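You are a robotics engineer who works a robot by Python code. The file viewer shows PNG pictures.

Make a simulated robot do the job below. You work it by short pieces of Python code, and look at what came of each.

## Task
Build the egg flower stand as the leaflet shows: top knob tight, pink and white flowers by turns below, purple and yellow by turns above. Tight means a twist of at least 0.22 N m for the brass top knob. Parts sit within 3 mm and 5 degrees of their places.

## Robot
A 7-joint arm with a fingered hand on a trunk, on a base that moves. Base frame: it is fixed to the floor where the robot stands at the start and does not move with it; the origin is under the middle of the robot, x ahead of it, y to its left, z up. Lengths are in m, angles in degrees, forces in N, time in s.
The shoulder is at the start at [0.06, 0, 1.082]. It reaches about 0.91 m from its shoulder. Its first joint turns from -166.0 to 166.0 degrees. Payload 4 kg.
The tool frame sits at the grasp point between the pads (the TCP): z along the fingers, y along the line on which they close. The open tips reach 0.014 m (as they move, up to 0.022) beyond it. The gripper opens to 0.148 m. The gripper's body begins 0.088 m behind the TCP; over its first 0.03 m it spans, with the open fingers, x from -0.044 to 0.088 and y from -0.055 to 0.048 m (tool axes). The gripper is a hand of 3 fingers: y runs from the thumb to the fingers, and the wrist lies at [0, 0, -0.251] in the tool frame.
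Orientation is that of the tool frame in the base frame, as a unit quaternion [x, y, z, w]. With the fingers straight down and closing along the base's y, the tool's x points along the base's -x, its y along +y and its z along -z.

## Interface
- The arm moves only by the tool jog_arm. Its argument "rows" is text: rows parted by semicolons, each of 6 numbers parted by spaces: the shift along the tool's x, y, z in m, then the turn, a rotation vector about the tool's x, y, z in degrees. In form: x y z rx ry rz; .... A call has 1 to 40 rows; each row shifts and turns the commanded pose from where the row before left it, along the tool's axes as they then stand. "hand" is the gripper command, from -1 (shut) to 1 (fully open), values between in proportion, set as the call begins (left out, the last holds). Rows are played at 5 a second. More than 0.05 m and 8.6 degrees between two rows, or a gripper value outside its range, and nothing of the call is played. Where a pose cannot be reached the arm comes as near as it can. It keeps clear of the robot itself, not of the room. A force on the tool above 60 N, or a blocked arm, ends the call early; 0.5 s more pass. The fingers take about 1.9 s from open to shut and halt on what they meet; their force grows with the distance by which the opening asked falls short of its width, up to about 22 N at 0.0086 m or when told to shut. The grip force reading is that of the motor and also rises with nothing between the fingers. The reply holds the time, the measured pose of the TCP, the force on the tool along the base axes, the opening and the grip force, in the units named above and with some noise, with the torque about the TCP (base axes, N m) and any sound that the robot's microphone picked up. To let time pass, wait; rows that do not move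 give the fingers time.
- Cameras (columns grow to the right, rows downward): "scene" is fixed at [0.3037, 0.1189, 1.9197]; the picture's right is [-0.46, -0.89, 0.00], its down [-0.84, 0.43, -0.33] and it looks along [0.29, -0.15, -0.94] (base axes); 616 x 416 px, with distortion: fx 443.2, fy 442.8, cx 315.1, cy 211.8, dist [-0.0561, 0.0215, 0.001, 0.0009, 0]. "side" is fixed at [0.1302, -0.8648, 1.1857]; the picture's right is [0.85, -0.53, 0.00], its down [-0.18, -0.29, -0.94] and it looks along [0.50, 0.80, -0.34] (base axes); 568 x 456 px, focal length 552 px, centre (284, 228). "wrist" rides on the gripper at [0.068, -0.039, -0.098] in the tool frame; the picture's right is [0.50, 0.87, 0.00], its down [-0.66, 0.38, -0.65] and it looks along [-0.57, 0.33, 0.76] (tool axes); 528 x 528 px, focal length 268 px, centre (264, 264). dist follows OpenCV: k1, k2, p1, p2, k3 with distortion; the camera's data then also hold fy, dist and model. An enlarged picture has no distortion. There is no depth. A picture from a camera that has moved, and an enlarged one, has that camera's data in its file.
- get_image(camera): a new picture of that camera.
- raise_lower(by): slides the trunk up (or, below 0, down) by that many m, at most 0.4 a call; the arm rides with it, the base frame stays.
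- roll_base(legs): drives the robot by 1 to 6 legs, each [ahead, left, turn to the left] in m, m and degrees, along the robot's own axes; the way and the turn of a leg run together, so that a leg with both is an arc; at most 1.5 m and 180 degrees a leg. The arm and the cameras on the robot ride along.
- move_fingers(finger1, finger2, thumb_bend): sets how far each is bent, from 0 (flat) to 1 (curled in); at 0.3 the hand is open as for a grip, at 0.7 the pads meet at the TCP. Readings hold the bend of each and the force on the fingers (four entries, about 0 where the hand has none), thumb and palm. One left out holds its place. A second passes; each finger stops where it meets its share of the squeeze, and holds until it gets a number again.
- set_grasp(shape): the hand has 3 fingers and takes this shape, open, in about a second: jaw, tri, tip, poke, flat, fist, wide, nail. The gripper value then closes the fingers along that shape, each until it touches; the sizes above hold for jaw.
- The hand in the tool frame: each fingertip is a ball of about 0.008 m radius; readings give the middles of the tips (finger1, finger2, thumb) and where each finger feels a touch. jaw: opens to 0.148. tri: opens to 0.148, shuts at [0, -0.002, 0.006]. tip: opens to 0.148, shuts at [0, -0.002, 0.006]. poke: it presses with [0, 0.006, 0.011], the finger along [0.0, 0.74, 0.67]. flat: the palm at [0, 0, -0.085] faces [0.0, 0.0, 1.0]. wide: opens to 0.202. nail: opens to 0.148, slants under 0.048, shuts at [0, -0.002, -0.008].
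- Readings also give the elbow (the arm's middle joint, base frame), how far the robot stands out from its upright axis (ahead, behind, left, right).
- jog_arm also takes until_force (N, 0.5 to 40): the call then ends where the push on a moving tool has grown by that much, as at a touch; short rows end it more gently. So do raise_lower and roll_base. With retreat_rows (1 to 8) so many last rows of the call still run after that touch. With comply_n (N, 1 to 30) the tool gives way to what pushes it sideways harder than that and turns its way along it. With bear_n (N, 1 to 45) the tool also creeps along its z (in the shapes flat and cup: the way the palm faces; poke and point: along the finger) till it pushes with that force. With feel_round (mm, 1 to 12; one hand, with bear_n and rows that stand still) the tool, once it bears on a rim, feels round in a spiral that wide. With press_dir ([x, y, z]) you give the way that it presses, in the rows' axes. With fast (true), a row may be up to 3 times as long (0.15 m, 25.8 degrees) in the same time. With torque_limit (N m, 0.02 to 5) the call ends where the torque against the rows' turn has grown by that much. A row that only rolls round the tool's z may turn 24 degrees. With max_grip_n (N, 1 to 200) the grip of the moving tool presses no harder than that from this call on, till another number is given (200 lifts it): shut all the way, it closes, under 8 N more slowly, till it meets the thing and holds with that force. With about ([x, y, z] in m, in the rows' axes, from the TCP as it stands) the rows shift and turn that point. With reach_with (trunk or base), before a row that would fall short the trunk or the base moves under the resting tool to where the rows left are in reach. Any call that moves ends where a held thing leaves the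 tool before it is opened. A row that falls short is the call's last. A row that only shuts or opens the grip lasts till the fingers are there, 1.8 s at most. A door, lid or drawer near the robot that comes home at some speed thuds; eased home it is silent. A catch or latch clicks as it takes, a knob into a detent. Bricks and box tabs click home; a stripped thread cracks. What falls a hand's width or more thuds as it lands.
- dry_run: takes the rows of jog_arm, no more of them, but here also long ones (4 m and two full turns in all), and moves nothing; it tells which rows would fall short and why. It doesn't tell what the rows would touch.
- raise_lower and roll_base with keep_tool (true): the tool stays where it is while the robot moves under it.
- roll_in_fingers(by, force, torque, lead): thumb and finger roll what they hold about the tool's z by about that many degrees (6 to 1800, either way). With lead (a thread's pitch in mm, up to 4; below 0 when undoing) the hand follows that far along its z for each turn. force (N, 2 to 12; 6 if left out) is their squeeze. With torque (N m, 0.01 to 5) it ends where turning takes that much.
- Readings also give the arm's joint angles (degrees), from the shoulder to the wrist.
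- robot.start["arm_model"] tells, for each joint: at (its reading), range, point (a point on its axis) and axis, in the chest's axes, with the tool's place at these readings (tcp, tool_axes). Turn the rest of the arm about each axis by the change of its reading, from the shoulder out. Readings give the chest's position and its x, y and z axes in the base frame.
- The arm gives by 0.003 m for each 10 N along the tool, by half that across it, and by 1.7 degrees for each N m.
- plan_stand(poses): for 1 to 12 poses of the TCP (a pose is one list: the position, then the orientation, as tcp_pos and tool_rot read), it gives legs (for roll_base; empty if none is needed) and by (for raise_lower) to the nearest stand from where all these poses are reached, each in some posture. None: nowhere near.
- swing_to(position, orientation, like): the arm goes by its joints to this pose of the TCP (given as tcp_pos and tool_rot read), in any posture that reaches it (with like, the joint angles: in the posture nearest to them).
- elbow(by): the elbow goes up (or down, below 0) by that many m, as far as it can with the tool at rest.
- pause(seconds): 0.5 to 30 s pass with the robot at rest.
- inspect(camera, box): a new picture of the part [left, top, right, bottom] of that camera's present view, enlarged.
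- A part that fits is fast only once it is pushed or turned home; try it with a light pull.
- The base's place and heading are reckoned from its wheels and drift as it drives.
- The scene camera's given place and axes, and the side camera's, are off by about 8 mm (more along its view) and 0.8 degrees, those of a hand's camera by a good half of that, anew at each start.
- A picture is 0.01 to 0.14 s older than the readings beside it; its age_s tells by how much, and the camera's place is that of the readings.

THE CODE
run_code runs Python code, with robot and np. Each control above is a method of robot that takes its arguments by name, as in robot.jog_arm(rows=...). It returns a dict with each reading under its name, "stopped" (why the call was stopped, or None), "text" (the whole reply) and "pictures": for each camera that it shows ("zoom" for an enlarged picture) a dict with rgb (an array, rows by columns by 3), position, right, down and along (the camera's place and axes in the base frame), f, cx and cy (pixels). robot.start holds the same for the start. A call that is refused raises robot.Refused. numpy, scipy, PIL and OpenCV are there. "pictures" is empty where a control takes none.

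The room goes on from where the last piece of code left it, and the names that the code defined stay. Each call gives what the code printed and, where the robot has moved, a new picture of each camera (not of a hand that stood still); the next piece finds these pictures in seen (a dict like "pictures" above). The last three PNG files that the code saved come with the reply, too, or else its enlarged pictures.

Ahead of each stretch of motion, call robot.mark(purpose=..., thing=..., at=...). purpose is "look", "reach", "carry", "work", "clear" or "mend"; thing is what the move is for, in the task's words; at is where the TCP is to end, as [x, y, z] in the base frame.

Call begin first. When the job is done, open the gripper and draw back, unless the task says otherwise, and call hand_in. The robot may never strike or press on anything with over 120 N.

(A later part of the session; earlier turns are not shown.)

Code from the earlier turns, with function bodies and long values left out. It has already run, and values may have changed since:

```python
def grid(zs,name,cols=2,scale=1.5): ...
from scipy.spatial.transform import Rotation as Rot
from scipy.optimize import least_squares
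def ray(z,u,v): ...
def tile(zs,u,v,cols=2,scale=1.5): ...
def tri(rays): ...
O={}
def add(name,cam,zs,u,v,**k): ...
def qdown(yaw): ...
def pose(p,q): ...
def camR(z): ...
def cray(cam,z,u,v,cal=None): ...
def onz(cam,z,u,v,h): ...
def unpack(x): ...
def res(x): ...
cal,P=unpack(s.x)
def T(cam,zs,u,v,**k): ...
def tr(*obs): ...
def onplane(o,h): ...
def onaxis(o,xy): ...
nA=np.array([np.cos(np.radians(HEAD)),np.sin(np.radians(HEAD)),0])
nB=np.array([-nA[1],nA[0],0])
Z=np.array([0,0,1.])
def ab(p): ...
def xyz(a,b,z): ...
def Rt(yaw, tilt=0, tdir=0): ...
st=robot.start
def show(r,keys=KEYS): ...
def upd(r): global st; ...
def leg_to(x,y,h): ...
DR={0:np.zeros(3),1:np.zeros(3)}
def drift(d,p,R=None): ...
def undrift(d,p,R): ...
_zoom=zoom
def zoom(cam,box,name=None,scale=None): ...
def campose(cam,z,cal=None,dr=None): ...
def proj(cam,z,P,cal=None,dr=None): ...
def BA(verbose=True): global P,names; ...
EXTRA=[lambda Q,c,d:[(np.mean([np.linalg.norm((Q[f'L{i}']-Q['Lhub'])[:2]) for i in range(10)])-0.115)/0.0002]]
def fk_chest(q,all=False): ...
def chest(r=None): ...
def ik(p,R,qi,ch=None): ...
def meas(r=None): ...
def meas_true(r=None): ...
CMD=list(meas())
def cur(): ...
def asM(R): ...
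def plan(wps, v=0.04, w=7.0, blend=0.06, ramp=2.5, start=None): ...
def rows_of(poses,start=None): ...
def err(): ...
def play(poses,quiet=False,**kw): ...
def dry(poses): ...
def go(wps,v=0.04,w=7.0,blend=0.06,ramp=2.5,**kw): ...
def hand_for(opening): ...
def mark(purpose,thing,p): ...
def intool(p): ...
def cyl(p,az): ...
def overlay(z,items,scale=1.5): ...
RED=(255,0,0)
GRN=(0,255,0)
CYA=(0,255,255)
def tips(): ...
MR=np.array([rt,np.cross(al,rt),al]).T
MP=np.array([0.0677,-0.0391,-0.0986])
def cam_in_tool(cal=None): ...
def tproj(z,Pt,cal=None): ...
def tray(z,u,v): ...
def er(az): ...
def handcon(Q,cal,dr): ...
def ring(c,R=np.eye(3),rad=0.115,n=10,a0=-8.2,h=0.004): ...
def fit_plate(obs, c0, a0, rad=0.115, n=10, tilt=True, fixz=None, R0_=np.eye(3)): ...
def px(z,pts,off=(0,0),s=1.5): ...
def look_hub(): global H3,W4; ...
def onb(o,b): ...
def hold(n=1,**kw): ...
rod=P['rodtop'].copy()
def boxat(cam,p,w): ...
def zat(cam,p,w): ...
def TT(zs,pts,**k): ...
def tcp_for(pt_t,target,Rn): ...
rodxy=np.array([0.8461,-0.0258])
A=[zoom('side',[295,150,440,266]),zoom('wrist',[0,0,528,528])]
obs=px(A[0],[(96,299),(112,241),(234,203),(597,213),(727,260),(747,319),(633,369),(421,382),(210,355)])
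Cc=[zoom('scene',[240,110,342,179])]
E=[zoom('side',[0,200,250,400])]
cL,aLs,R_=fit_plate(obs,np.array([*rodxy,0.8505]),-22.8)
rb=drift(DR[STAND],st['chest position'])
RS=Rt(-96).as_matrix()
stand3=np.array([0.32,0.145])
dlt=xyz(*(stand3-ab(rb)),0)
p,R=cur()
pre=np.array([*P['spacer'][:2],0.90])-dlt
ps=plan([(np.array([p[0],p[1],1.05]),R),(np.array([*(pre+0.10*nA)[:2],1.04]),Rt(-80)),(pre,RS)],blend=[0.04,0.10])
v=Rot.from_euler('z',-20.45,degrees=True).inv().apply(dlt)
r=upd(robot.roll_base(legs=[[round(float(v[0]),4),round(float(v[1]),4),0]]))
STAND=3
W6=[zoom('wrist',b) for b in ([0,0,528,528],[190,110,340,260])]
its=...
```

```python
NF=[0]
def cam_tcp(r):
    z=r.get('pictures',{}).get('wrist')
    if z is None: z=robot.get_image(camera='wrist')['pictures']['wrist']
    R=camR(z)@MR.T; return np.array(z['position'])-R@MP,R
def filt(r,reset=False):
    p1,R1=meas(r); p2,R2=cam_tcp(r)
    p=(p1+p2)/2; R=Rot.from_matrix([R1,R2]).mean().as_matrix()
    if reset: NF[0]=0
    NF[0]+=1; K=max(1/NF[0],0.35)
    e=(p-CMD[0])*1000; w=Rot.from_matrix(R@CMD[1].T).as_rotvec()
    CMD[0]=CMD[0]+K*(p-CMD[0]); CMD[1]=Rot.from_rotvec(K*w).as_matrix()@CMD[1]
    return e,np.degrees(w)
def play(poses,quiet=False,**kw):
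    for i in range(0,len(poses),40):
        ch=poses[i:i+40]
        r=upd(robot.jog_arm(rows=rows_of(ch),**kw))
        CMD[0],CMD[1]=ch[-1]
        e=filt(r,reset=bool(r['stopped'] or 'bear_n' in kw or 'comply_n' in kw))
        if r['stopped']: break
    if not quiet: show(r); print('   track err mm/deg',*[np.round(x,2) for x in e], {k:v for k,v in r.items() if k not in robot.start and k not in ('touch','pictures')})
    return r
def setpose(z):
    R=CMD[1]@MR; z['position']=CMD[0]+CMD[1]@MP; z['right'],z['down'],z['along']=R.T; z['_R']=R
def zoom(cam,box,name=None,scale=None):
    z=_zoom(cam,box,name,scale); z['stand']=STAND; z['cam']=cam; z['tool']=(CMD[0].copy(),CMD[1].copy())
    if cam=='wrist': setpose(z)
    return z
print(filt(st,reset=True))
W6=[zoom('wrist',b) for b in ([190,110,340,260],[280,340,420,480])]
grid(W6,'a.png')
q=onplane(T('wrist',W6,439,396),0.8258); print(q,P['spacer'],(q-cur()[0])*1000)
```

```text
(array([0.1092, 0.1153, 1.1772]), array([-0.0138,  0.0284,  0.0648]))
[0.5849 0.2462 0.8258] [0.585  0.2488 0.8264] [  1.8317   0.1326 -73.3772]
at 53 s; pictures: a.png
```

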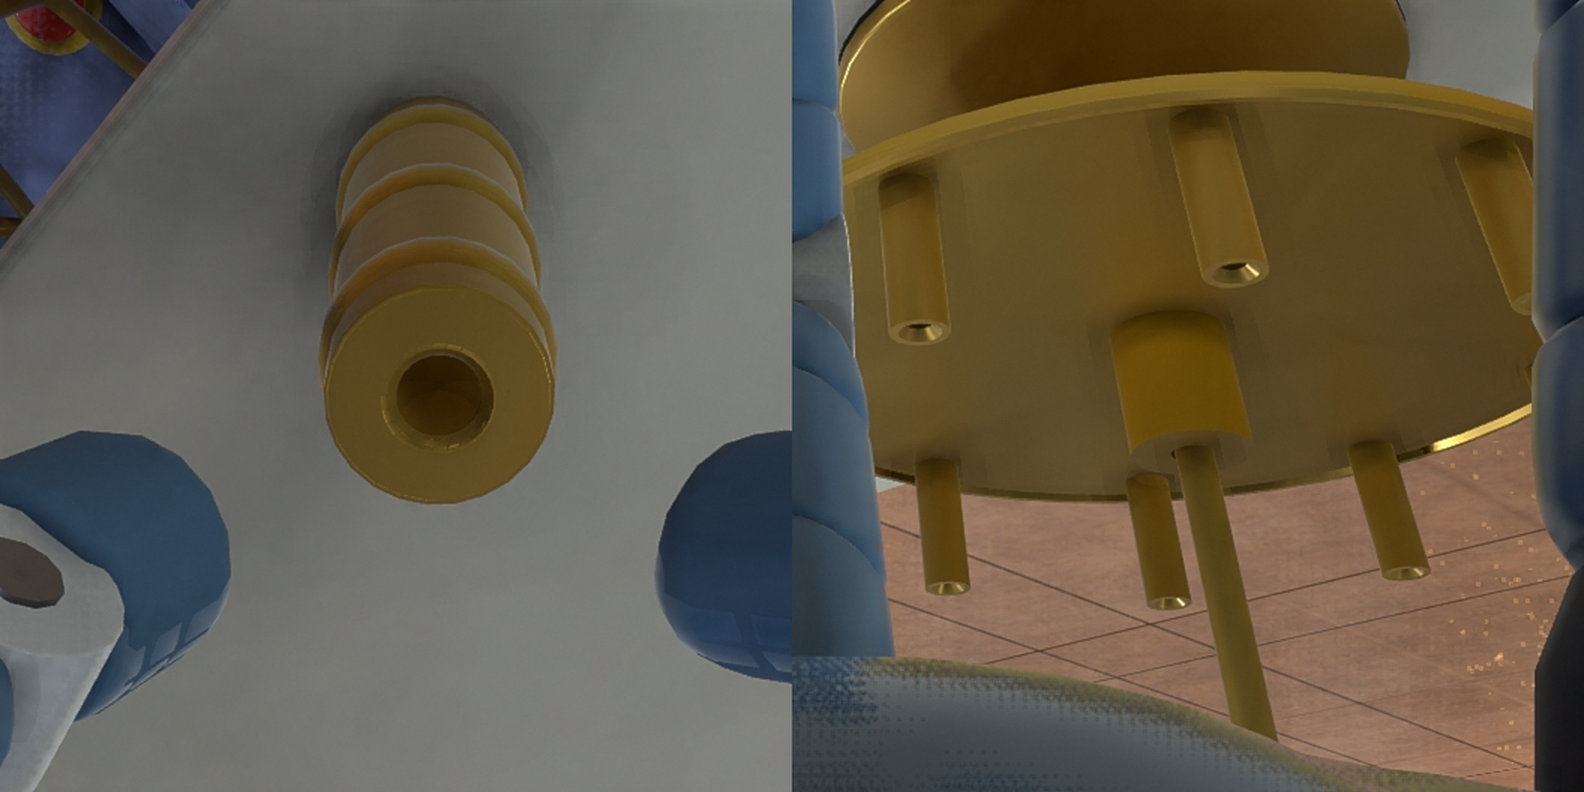

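```python
SC=[zoom('scene',[205,105,345,200])]; SD=[zoom('side',[295,150,440,266])]
grid(SC,'a.png',cols=1,scale=2)
M=np.array(ring(cL,a0=aLs))
for i in range(10): P[f'K{i}']=M[i]
def addnear(z,u,v,cands):
    k=min(cands,key=lambda k:np.linalg.norm(proj(z['cam'],z,P[k])-[u,v])); O.setdefault(k,[]).append((z['cam'],z,u,v)); return k,np.round(proj(z['cam'],z,P[k])-[u,v],1)
KS=[f'K{i}' for i in range(10)]
for o in px(A[0],[(96,299),(112,241),(234,203),(597,213),(727,260),(747,319),(633,369),(421,382),(210,355)])+TT(W6,[(919,331),(1235,273),(947,588),(1168,603),(1406,573)]): print(addnear(*o,KS),end=' ')
add('spacer','wrist',W6,439,396)
print(np.round(proj('scene',SC[0],M)*2))
```

```text
('K5', array([0.1, 0.5])) ('K4', array([0.1, 1.1])) ('K3', array([-0. ,  0.4])) ('K1', array([-0. , -0.4])) ('K0', array([-0.3, -0.9])) ('K9', array([ 0.4, -0.6])) ('K8', array([ 0.1, -0.7])) ('K7', array([-0.3,  0.7])) ('K6', array([-0.1,  0.1])) ('K5', array([ 5.9, -4.3])) ('K4', array([ 5.6, -6.7])) ('K8', array([ 6. , -2.2])) ('K9', array([ 6.6, -2.8])) ('K0', array([ 6.2, -3.7])) [[521.  94.]
 [312. 172.]
 [186. 347.]
 [195. 555.]
 [342. 717.]
 [572. 764.]
 [791. 676.]
 [910. 491.]
 [888. 286.]
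 [739. 136.]]
at 53 s; pictures: a.png
```

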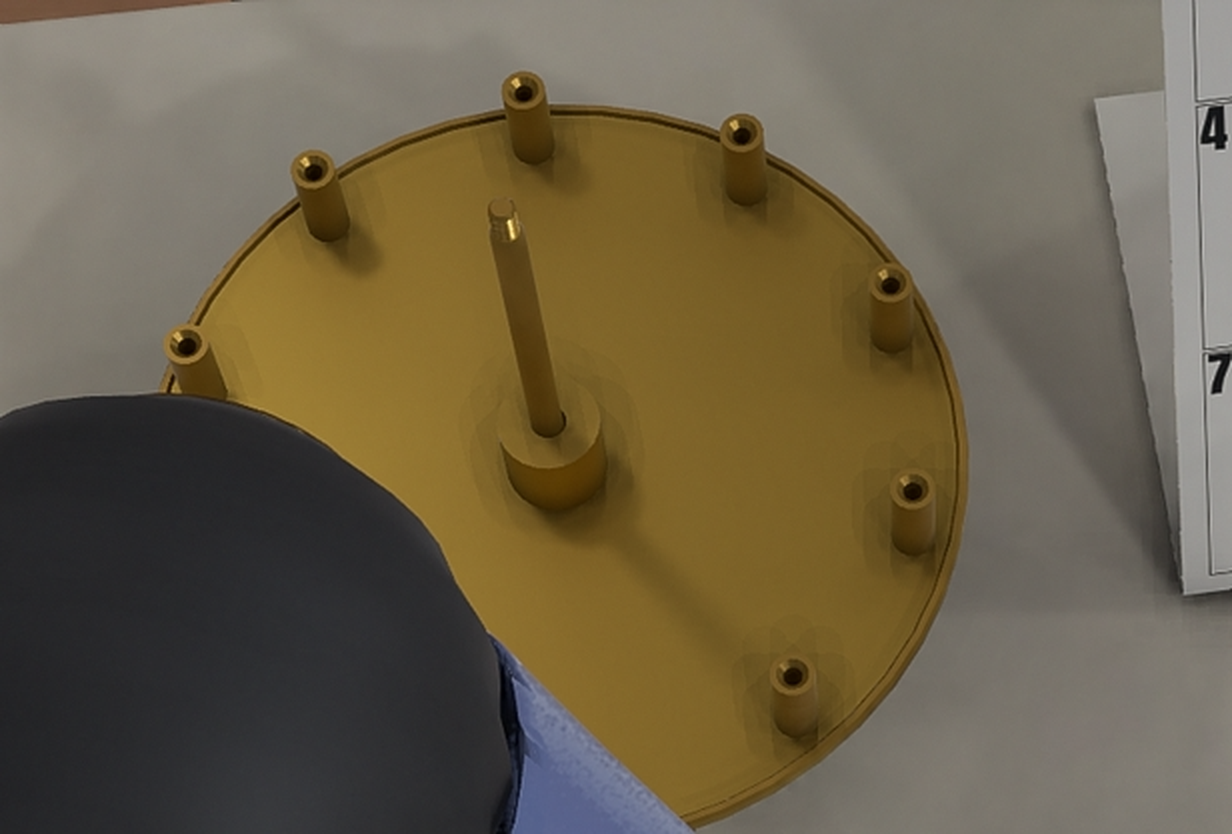

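```python
for o in px(SC[0],[(523,92),(313,171),(186,345),(792,676),(912,490),(889,284),(741,134)],s=2): print(addnear(*o,KS),end=' ')
add('rodtop','scene',SC,501,210,cols=1,scale=2)
def kring(Q,cal,dr):
    K=np.array([Q[k] for k in KS]); c=K.mean(0); d=K-c; a=np.arctan2(d[:,1],d[:,0])-np.radians(36*np.arange(10)); a0=np.angle(np.exp(1j*a).sum())
    Mm=np.array([c+0.115*er(np.degrees(a0)+36*i) for i in range(10)])
    return list(((K-Mm)/[0.0002,0.0002,0.0003]).ravel())+list((c-Q['rodtop'])[:2]/0.0005)
EXTRA.append(kring)
s=BA()
for k in ['rodtop','spacer','K0','K4','K5','Shub','knob','F00']: print(k,P[k],[np.round(proj(c,z,P[k])-[u,v],1).tolist() for c,z,u,v in O[k]])
q=onplane(T('wrist',W6,439,396),P['spacer'][2]); print(q)
gS=np.array([q[0],q[1],0.810])
mark('reach','spacer',gS)
r=go([(gS+0.035*Z,RS),(gS,RS)],v=0.018,blend=0.02,ramp=1.5)
W7=[zoom('wrist',[160,130,380,350])]
sp=np.array([q[0],q[1],P['spacer'][2]])
grid([overlay(W7[0],[('circ',sp,0.0148,GRN),('circ',sp,0.0055,GRN)]+[('ball',t,0.008,RED) for t in tips()])],'a.png',cols=1,scale=1)
```

```text
('K0', array([-0.9,  0.8])) ('K1', array([-0.7,  0.6])) ('K2', array([-0.2,  0.8])) ('K6', array([-0.4,  0.1])) ('K7', array([-0.8,  0.7])) ('K8', array([-0.6,  0.9])) ('K9', array([-1. ,  1.1])) rms 0.5375001662124406
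scene [ -2.7625 -14.3537  -3.2983] [-0.307   0.6401 -0.1682] sd [2.292  2.3246 1.2403] [0.1199 0.1061 0.0786]
side [-5.2351  1.9011  5.2169] [ 0.1412 -0.0984  0.5313] sd [1.6198 1.5628 1.6588] [0.0524 0.0736 0.0502]
wrist [-3.254   1.5717 -2.983 ] [-0.0951 -0.3502 -0.3256] sd [0.2512 1.0388 1.4407] [0.0545 0.0485 0.0777]
drift 1 [ 2.6925 -2.3649] 0.097067199568271
drift 2 [-0. -0.] -1.9926202999638338e-22
drift 3 [ 1.1091 -2.9715] 0.23267475267253684
rodtop [ 0.8457 -0.0257  0.9813] [[0.3, 0.9], [0.3, -0.5], [0.2, -0.6], [0.6, 0.1]]
spacer [0.585  0.2487 0.8267] [[-0.1, 0.5], [0.2, -0.2], [-1.0, -0.2], [0.0, -0.4], [0.2, 0.1]]
K0 [ 0.9523 -0.0684  0.8543] [[0.1, -0.8], [-0.5, -0.3], [-0.2, 0.1]]
K4 [0.7835 0.0709 0.8545] [[0.3, 0.3], [-0.4, -0.8]]
K5 [0.7383 0.016  0.8543] [[0.1, 0.2], [0.1, 0.1]]
Shub [0.7753 0.4094 0.7758] [[0.1, 0.5], [0.2, -0.1], [-0.5, -1.0], [0.2, 1.4]]
knob [0.6423 0.4113 0.7918] [[0.0, 0.2], [0.3, -0.2], [-1.5, -0.2], [1.0, -0.5]]
F00 [ 0.4304 -0.2456  0.9205] [[-1.2, 1.0], [0.5, 0.2], [1.9, 1.0], [-2.3, -0.7]]
[0.5849 0.2487 0.8267]
stopped: None | time: 55.1 | tcp_pos: [0.5846, 0.2492, 0.8105] | tool_rot: [0.745, 0.667, -0.002, 0.0] | ft_force: [0.3, 0.0, 0.5] | wrist_torque: [-0.01, 0.03, -0.01] | opening: 0.0449 | finger_force: 0.0 | bend: [0.58, 0.58, 0.58] | finger forces: [0.0, 0.0, 0.0, 0.0, 0.0, 0.0] | joint angles: [-71.5, 40.7, 2.5, 135.8, -24.2, 4.0, 83.3]
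   track err mm/deg [0.35 0.05 0.63] [-0.08  0.14 -0.08] {"joints allow a turn about the tool's z of": [190.0, -310.0]}
at 55 s; pictures: scene, wrist, side, a.png
```

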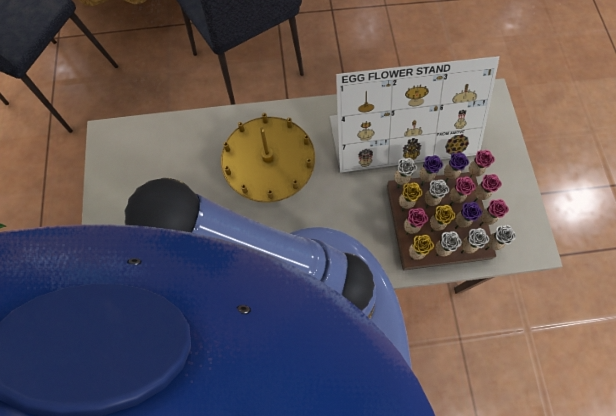

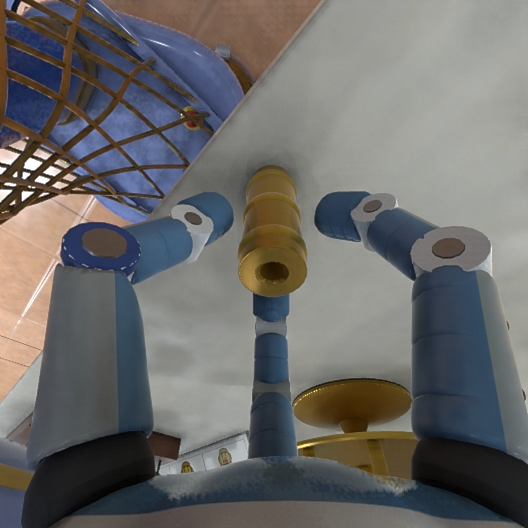

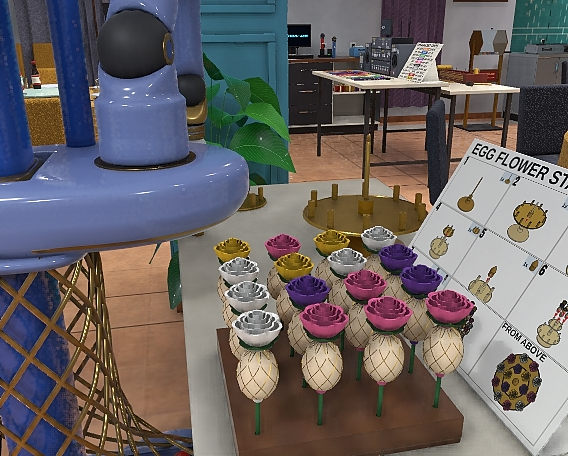

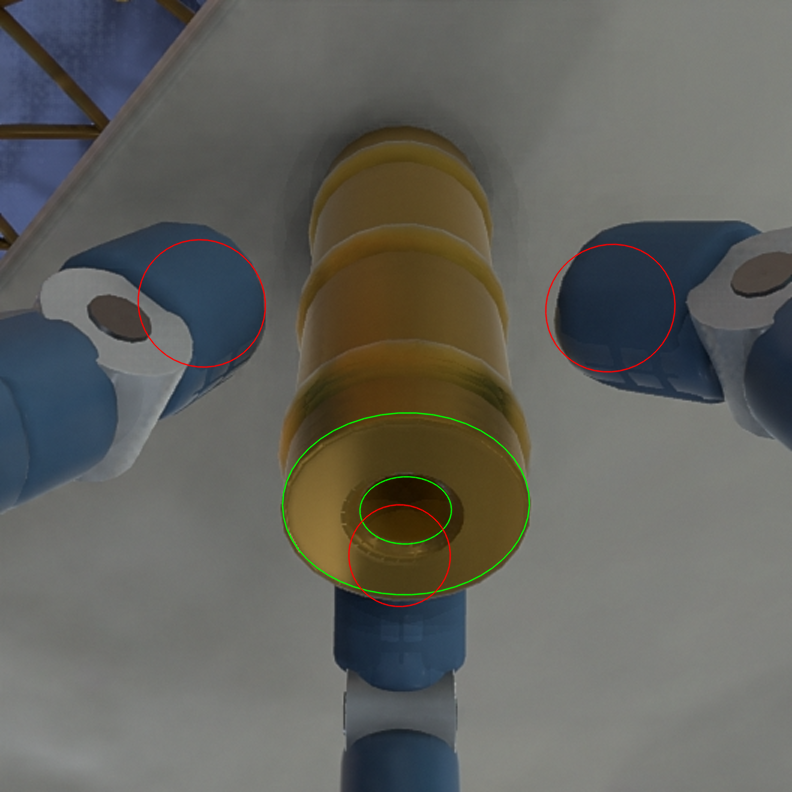

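```python
add('spacer','wrist',W7,403,514,cols=1)
r=hold(1,hand=-1,max_grip_n=12)
RP=Rt(-70).as_matrix(); rod=P['rodtop'].copy()
mark('carry','spacer',[*rod[:2],0.919])
w3=np.array([*rod[:2],1.062])
d=(gS-rod); d[2]=0; d/=np.linalg.norm(d)
ps=plan([(gS+0.12*Z+0.02*nA,RS),(np.array([*(rod+0.12*d+0.02*nA)[:2],1.07]),Rt(-80)),(w3,RP)],blend=0.07,ramp=3)
dry(ps); r=play(ps)
A=[zoom('side',[320,70,425,154]),zoom('wrist',[185,105,355,305])]
grid(A,'a.png')
```

```text
stopped: None | time: 56.4 | tcp_pos: [0.5845, 0.2492, 0.8106] | tool_rot: [0.745, 0.667, -0.001, 0.0] | ft_force: [0.3, 0.7, 0.4] | wrist_torque: [0.0, 0.02, -0.04] | opening: 0.0232 | finger_force: 7.5 | bend: [0.64, 0.63, 0.64] | finger forces: [4.4, 5.2, 0.0, 0.1, 5.5, 0.0] | joint angles: [-71.5, 40.7, 2.5, 135.9, -24.2, 4.0, 83.3]
   track err mm/deg [0.05 0.06 0.4 ] [ 0.01  0.02 -0.02] {'mean force': [-0.51, 0.03, 0.18], "joints allow a turn about the tool's z of": [190.0, -310.0]}
16 rows: every row is in reach
fingertips at the last pose, as now bent (base frame): [[0.848, -0.009, 1.057], [0.861, -0.041, 1.057], [0.826, -0.035, 1.057]]
stopped: None | time: 60.1 | tcp_pos: [0.8444, -0.0289, 1.0644] | tool_rot: [0.576, 0.817, 0.0, 0.0] | ft_force: [-0.3, 0.1, -2.1] | wrist_torque: [0.01, 0.01, 0.01] | opening: 0.0238 | finger_force: 12.4 | bend: [0.64, 0.63, 0.64] | finger forces: [9.0, 12.1, 0.0, 0.0, 10.7, 0.0] | joint angles: [-5.0, 20.2, 13.6, 102.4, -5.5, 58.1, -19.4]
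   track err mm/deg [-0.46 -2.29  1.54] [ 0.02  0.03 -0.08] {"joints allow a turn about the tool's z of": [250.0, -200.0]}
at 60 s; pictures: scene, wrist, side, a.png
```

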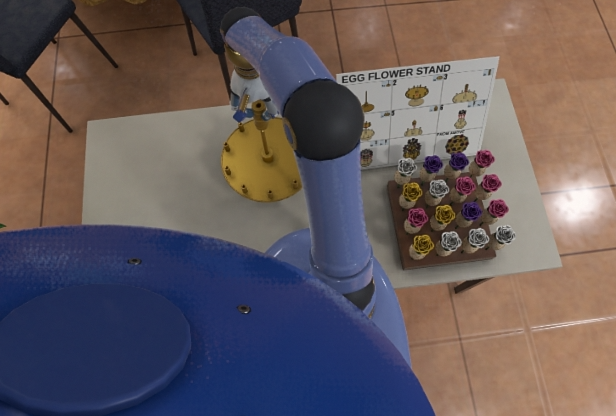

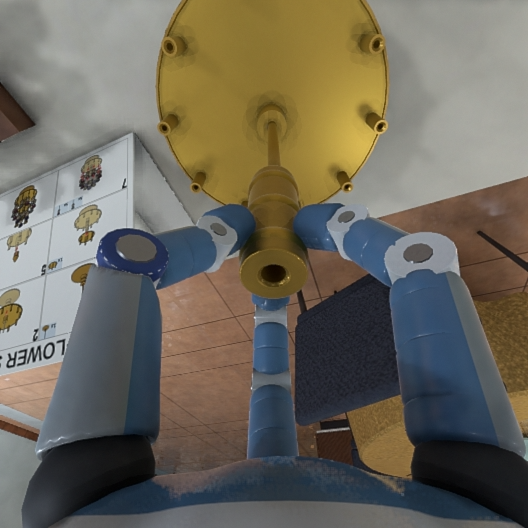

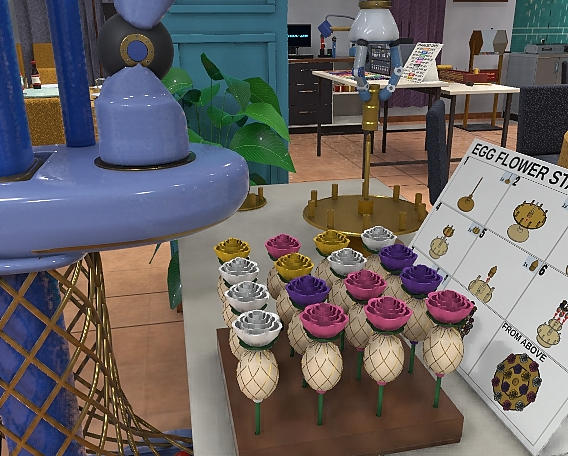

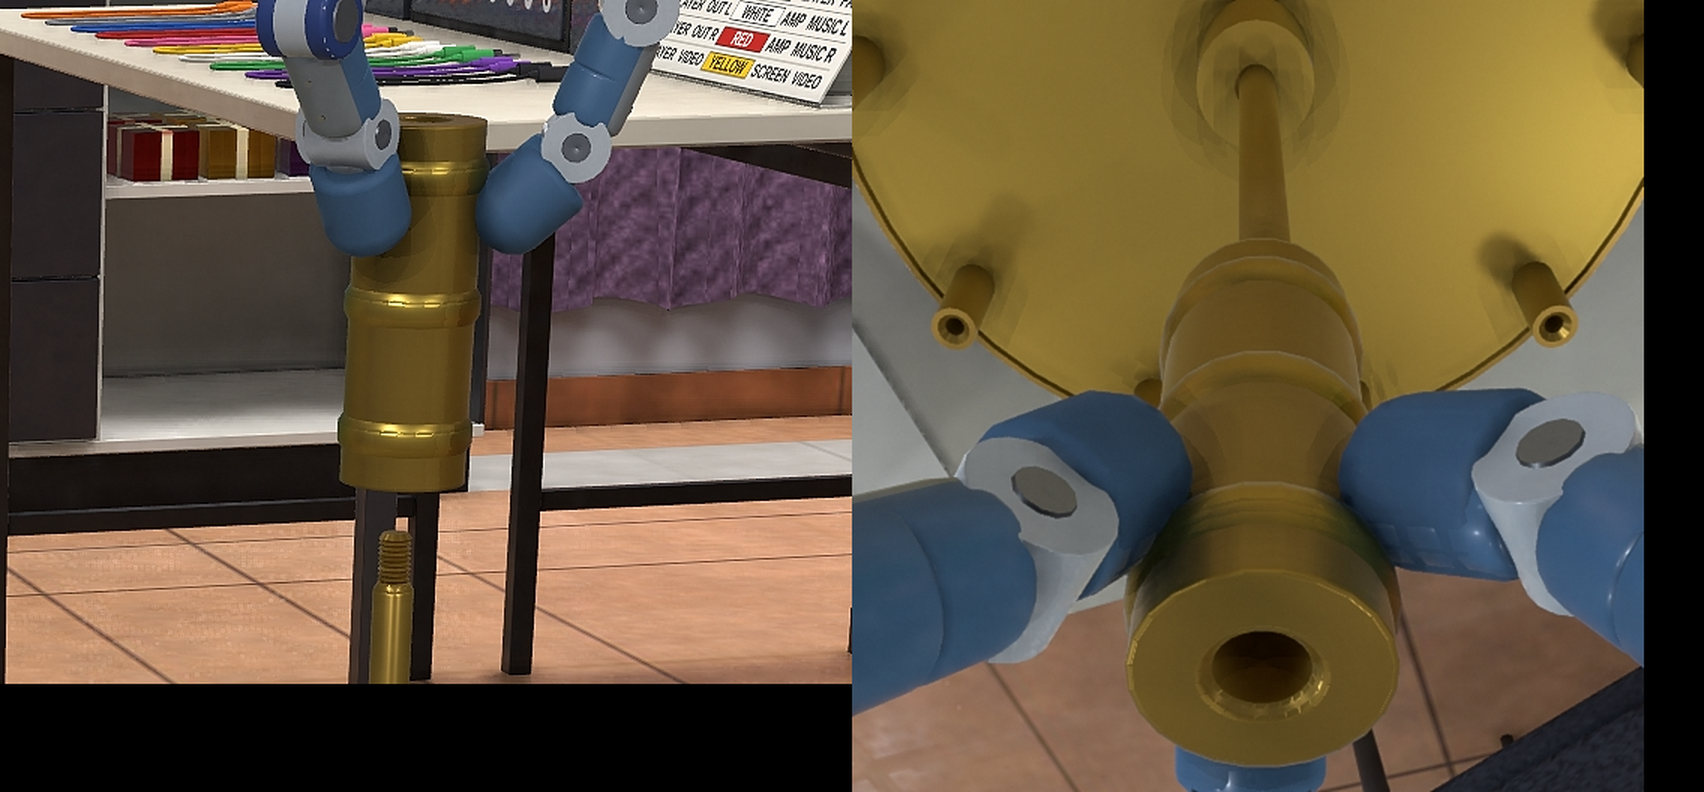

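```python
def fit_axis(obs,x0,pts=()):
    # line x=x0+dx*(z-z0); obs: rays that cut the line; pts: (obs,height) rays through the line at that height
    rays=[cray(*o) for o in obs]; z0=x0[2]
    def f(x):
        c=np.array([x[0],x[1],z0]); d=np.array([x[2],x[3],1]); r=[]
        for o,e in rays: n=np.cross(d,e); r.append((c-o)@n/np.linalg.norm(n)*1000)
        for ob,h in pts: r+=list((onz(*ob,h)-(c+d*(h-z0)))[:2]*1000*0.7)
        return np.array(r+[x[2]*2,x[3]*2])
    s=least_squares(f,[x0[0],x0[1],0,0],x_scale=1e-3); print('res',s.fun.round(2)); x=s.x
    return np.array([x[0],x[1],z0]),np.array([x[2],x[3],1])/np.linalg.norm([x[2],x[3],1])
def GA(zs,i,u,v,off):
    return (zs[i]['cam'],zs[i],(u-off[0])/1.5,(v-off[1])/1.5)
sd=lambda u,v:GA(A,0,u,v,(0,0)); wr=lambda u,v:GA(A,1,u,v,(852,0))
print('bottom z',onaxis(sd(402,484),rod),'rod tip',onaxis(sd(396,533),rod))
cb,db=fit_axis([sd(405.5,435),sd(412.5,307),sd(402,484),wr(1261.5,365),wr(1259.5,298),wr(1263,672)],np.array([*rod[:2],0.993]))
print((cb-rod)*1000,np.degrees(db[:2]))
cr,dr_=fit_axis([sd(396,540),sd(392.5,600),sd(390,680),wr(1263.5,235),wr(1256,80)],rod)
print((cr-rod)*1000,np.degrees(dr_[:2]))
B=[zoom('scene',[215,85,317,154]),zoom('wrist',[145,20,400,275])]
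its=[('circ',cb,0.0148,GRN),('circ',cb+0.085*db,0.0148,GRN),('circ',rod,0.004,CYA)]+[('circ',P[k],0.0065,GRN) for k in KS]
grid([overlay(z,its) for z in B],'a.png',scale=1)
```

```text
bottom z (np.float64(0.993081994844847), np.float64(0.001196482136484261)) rod tip (np.float64(0.9811495476795453), np.float64(0.00026492608125759686))
res [ 0.09 -0.02 -0.06 -0.14  0.1   0.04  0.01 -0.04]
[ 1.4634 -0.2364 11.7222] [ 0.1619 -1.1008]
res [ 0.09 -0.15  0.06  0.   -0.   -0.   -0.  ]
[1.4933 1.3485 0.    ] [-0.0915 -0.0244]
at 60 s; pictures: a.png
```

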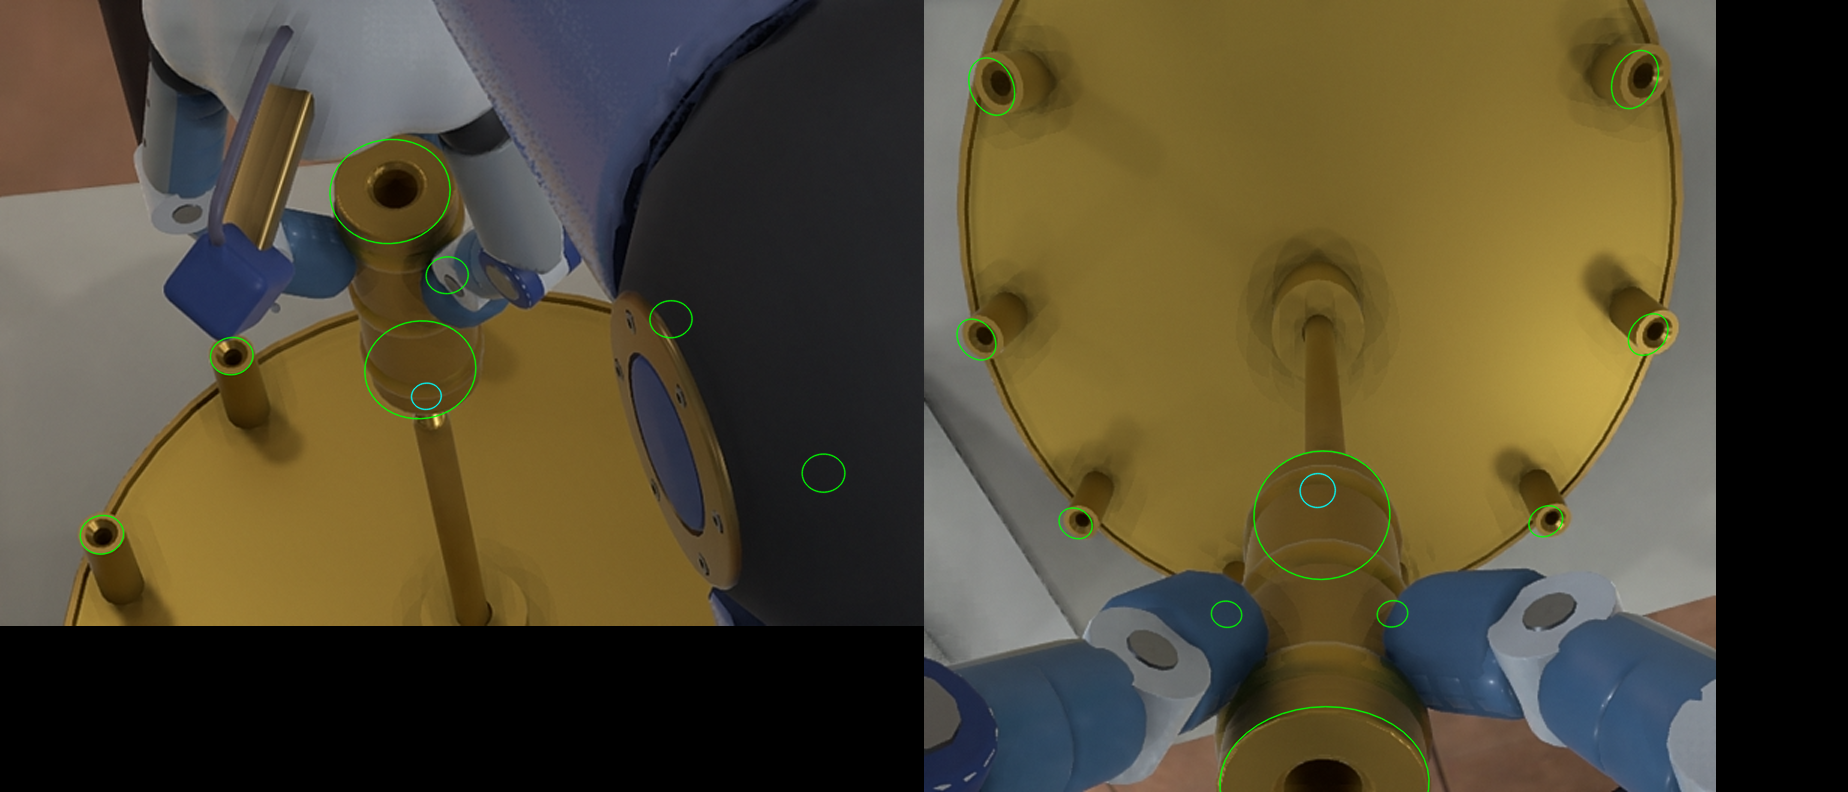

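```python
for o in px(B[1],[(999,83),(982,335),(1081,519),(1643,76),(1655,331),(1551,518)],(924,0)): print(addnear(*o,KS),end=' ')
def align(d):  # rotation that takes d to +z
    ax=np.cross(d,Z); s=np.linalg.norm(ax); return Rot.from_rotvec(ax/max(s,1e-12)*np.arctan2(s,d@Z)).as_matrix()
p,R=cur(); bot_t=R.T@(cb-p); Rn=align(db)@R
ps=plan([(tcp_for(bot_t,[*cr[:2],0.986],Rn),Rn),(tcp_for(bot_t,[*cr[:2],0.847],Rn),Rn)],v=0.005,w=1.5,blend=0.004,ramp=1)
print(len(ps)); r=play(ps,until_force=3.5)
print('bottom at',cur()[0]+cur()[1]@bot_t)
A=[zoom('side',[310,125,420,213]),zoom('wrist',[165,150,375,360])]
grid(A,'a.png')
```

```text
('K6', array([-4.8,  2.7])) ('K7', array([-3.7,  3.2])) ('K8', array([-3.6,  3.1])) ('K3', array([-5.4,  2.7])) ('K2', array([-4.6,  2.6])) ('K1', array([-3.5,  2.3])) 31
stopped: stopped in row 31: the force on the tool changed by as much as was asked; the commanded pose now lies on the row's line, as far along as the tool got | time: 66.9 | tcp_pos: [0.8428, -0.0243, 0.9207] | tool_rot: [0.576, 0.818, -0.004, 0.006] | ft_force: [0.0, -0.4, -0.3] | wrist_torque: [-0.02, -0.03, 0.0] | opening: 0.0245 | finger_force: 11.9 | bend: [0.64, 0.63, 0.64] | finger forces: [8.4, 12.3, 0.1, 0.0, 10.5, 0.0] | joint angles: [-7.5, 34.5, 11.7, 109.9, -12.4, 36.5, -13.0]
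   track err mm/deg [-1.27 -0.26  3.41] [ 0.38 -0.1  -0.06] {"joints allow a turn about the tool's z of": [250.0, -200.0], 'stopped in row 31': "the force on the tool changed by as much as was asked; the commanded pose now lies on the row's line, as far along as the tool got"}
bottom at [ 0.8461 -0.0241  0.8504]
at 67 s; pictures: scene, wrist, side, a.png
```

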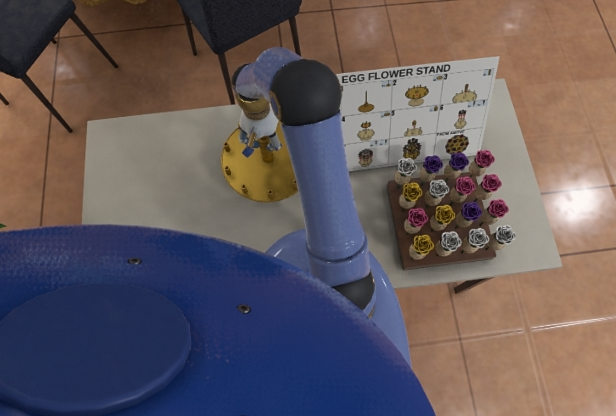

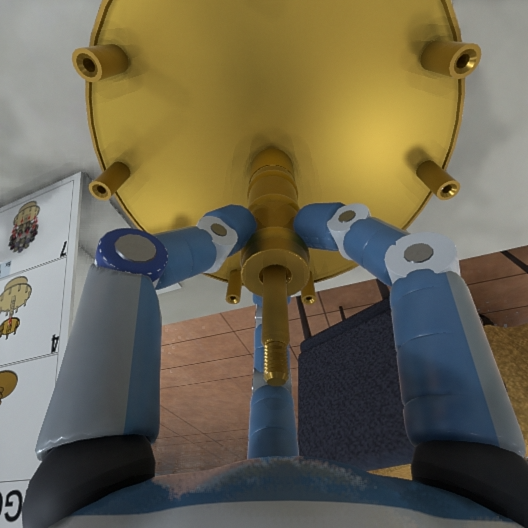

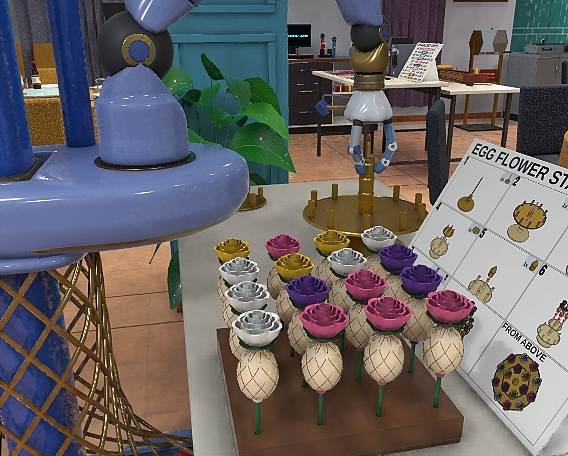

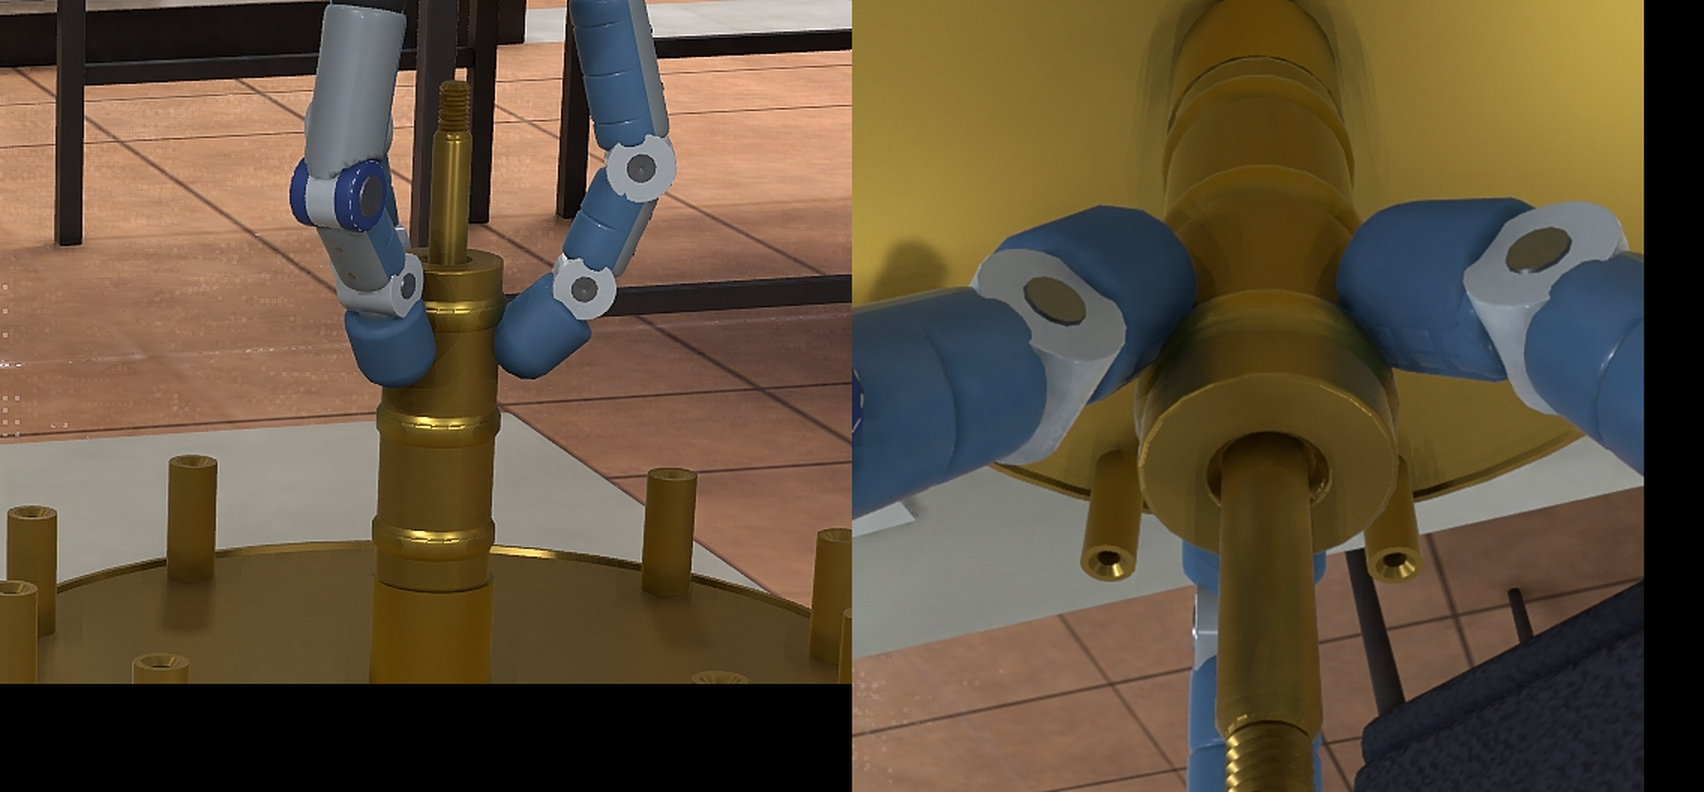

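```python
W8=[zoom('wrist',[60,20,260,220]),zoom('wrist',[300,20,500,220]),zoom('wrist',[200,270,340,410])]
grid(W8,'b.png')
for o in px(A[1],[(1108,562),(1396,564)],(852,0)): print(addnear(*o,KS),end=' ')
p,R=cur(); mark('clear','spacer',[p[0],p[1],1.03])
r=hold(1,hand=hand_for(0.046),quiet=True)
RS=Rt(-79.6).as_matrix(); pre=np.array([*P['Shub'][:2],0.835])
mark('reach','small plate',[*pre[:2],0.769])
ps=plan([(np.array([p[0],p[1],1.05]),R),(np.array([*(pre-0.03*nB)[:2],0.98]),RS),(pre,RS)],blend=[0.04,0.10])
r=play(ps)
W9=[zoom('wrist',[130,60,410,340]),zoom('wrist',[210,140,330,260])]
grid(W9,'a.png')
```

```text
('K9', array([-3.2, -1.2])) ('K0', array([-4.8, -1.5])) stopped: None | time: 72.6 | tcp_pos: [0.7756, 0.4096, 0.8313] | tool_rot: [0.641, 0.768, 0.002, 0.001] | ft_force: [-0.3, 0.1, 0.6] | wrist_torque: [-0.03, -0.01, 0.02] | opening: 0.0462 | finger_force: 0.0 | bend: [0.58, 0.57, 0.57] | finger forces: [0.0, 0.0, 0.1, 0.0, 0.1, 0.0] | joint angles: [-59.3, 58.8, 13.6, 80.3, -17.4, 42.9, 48.5]
   track err mm/deg [-0.25  0.41 -3.2 ] [ 0.06 -0.18  0.17] {"joints allow a turn about the tool's z of": [170.0, -250.0]}
at 73 s; pictures: scene, wrist, side, b.png, a.png
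```

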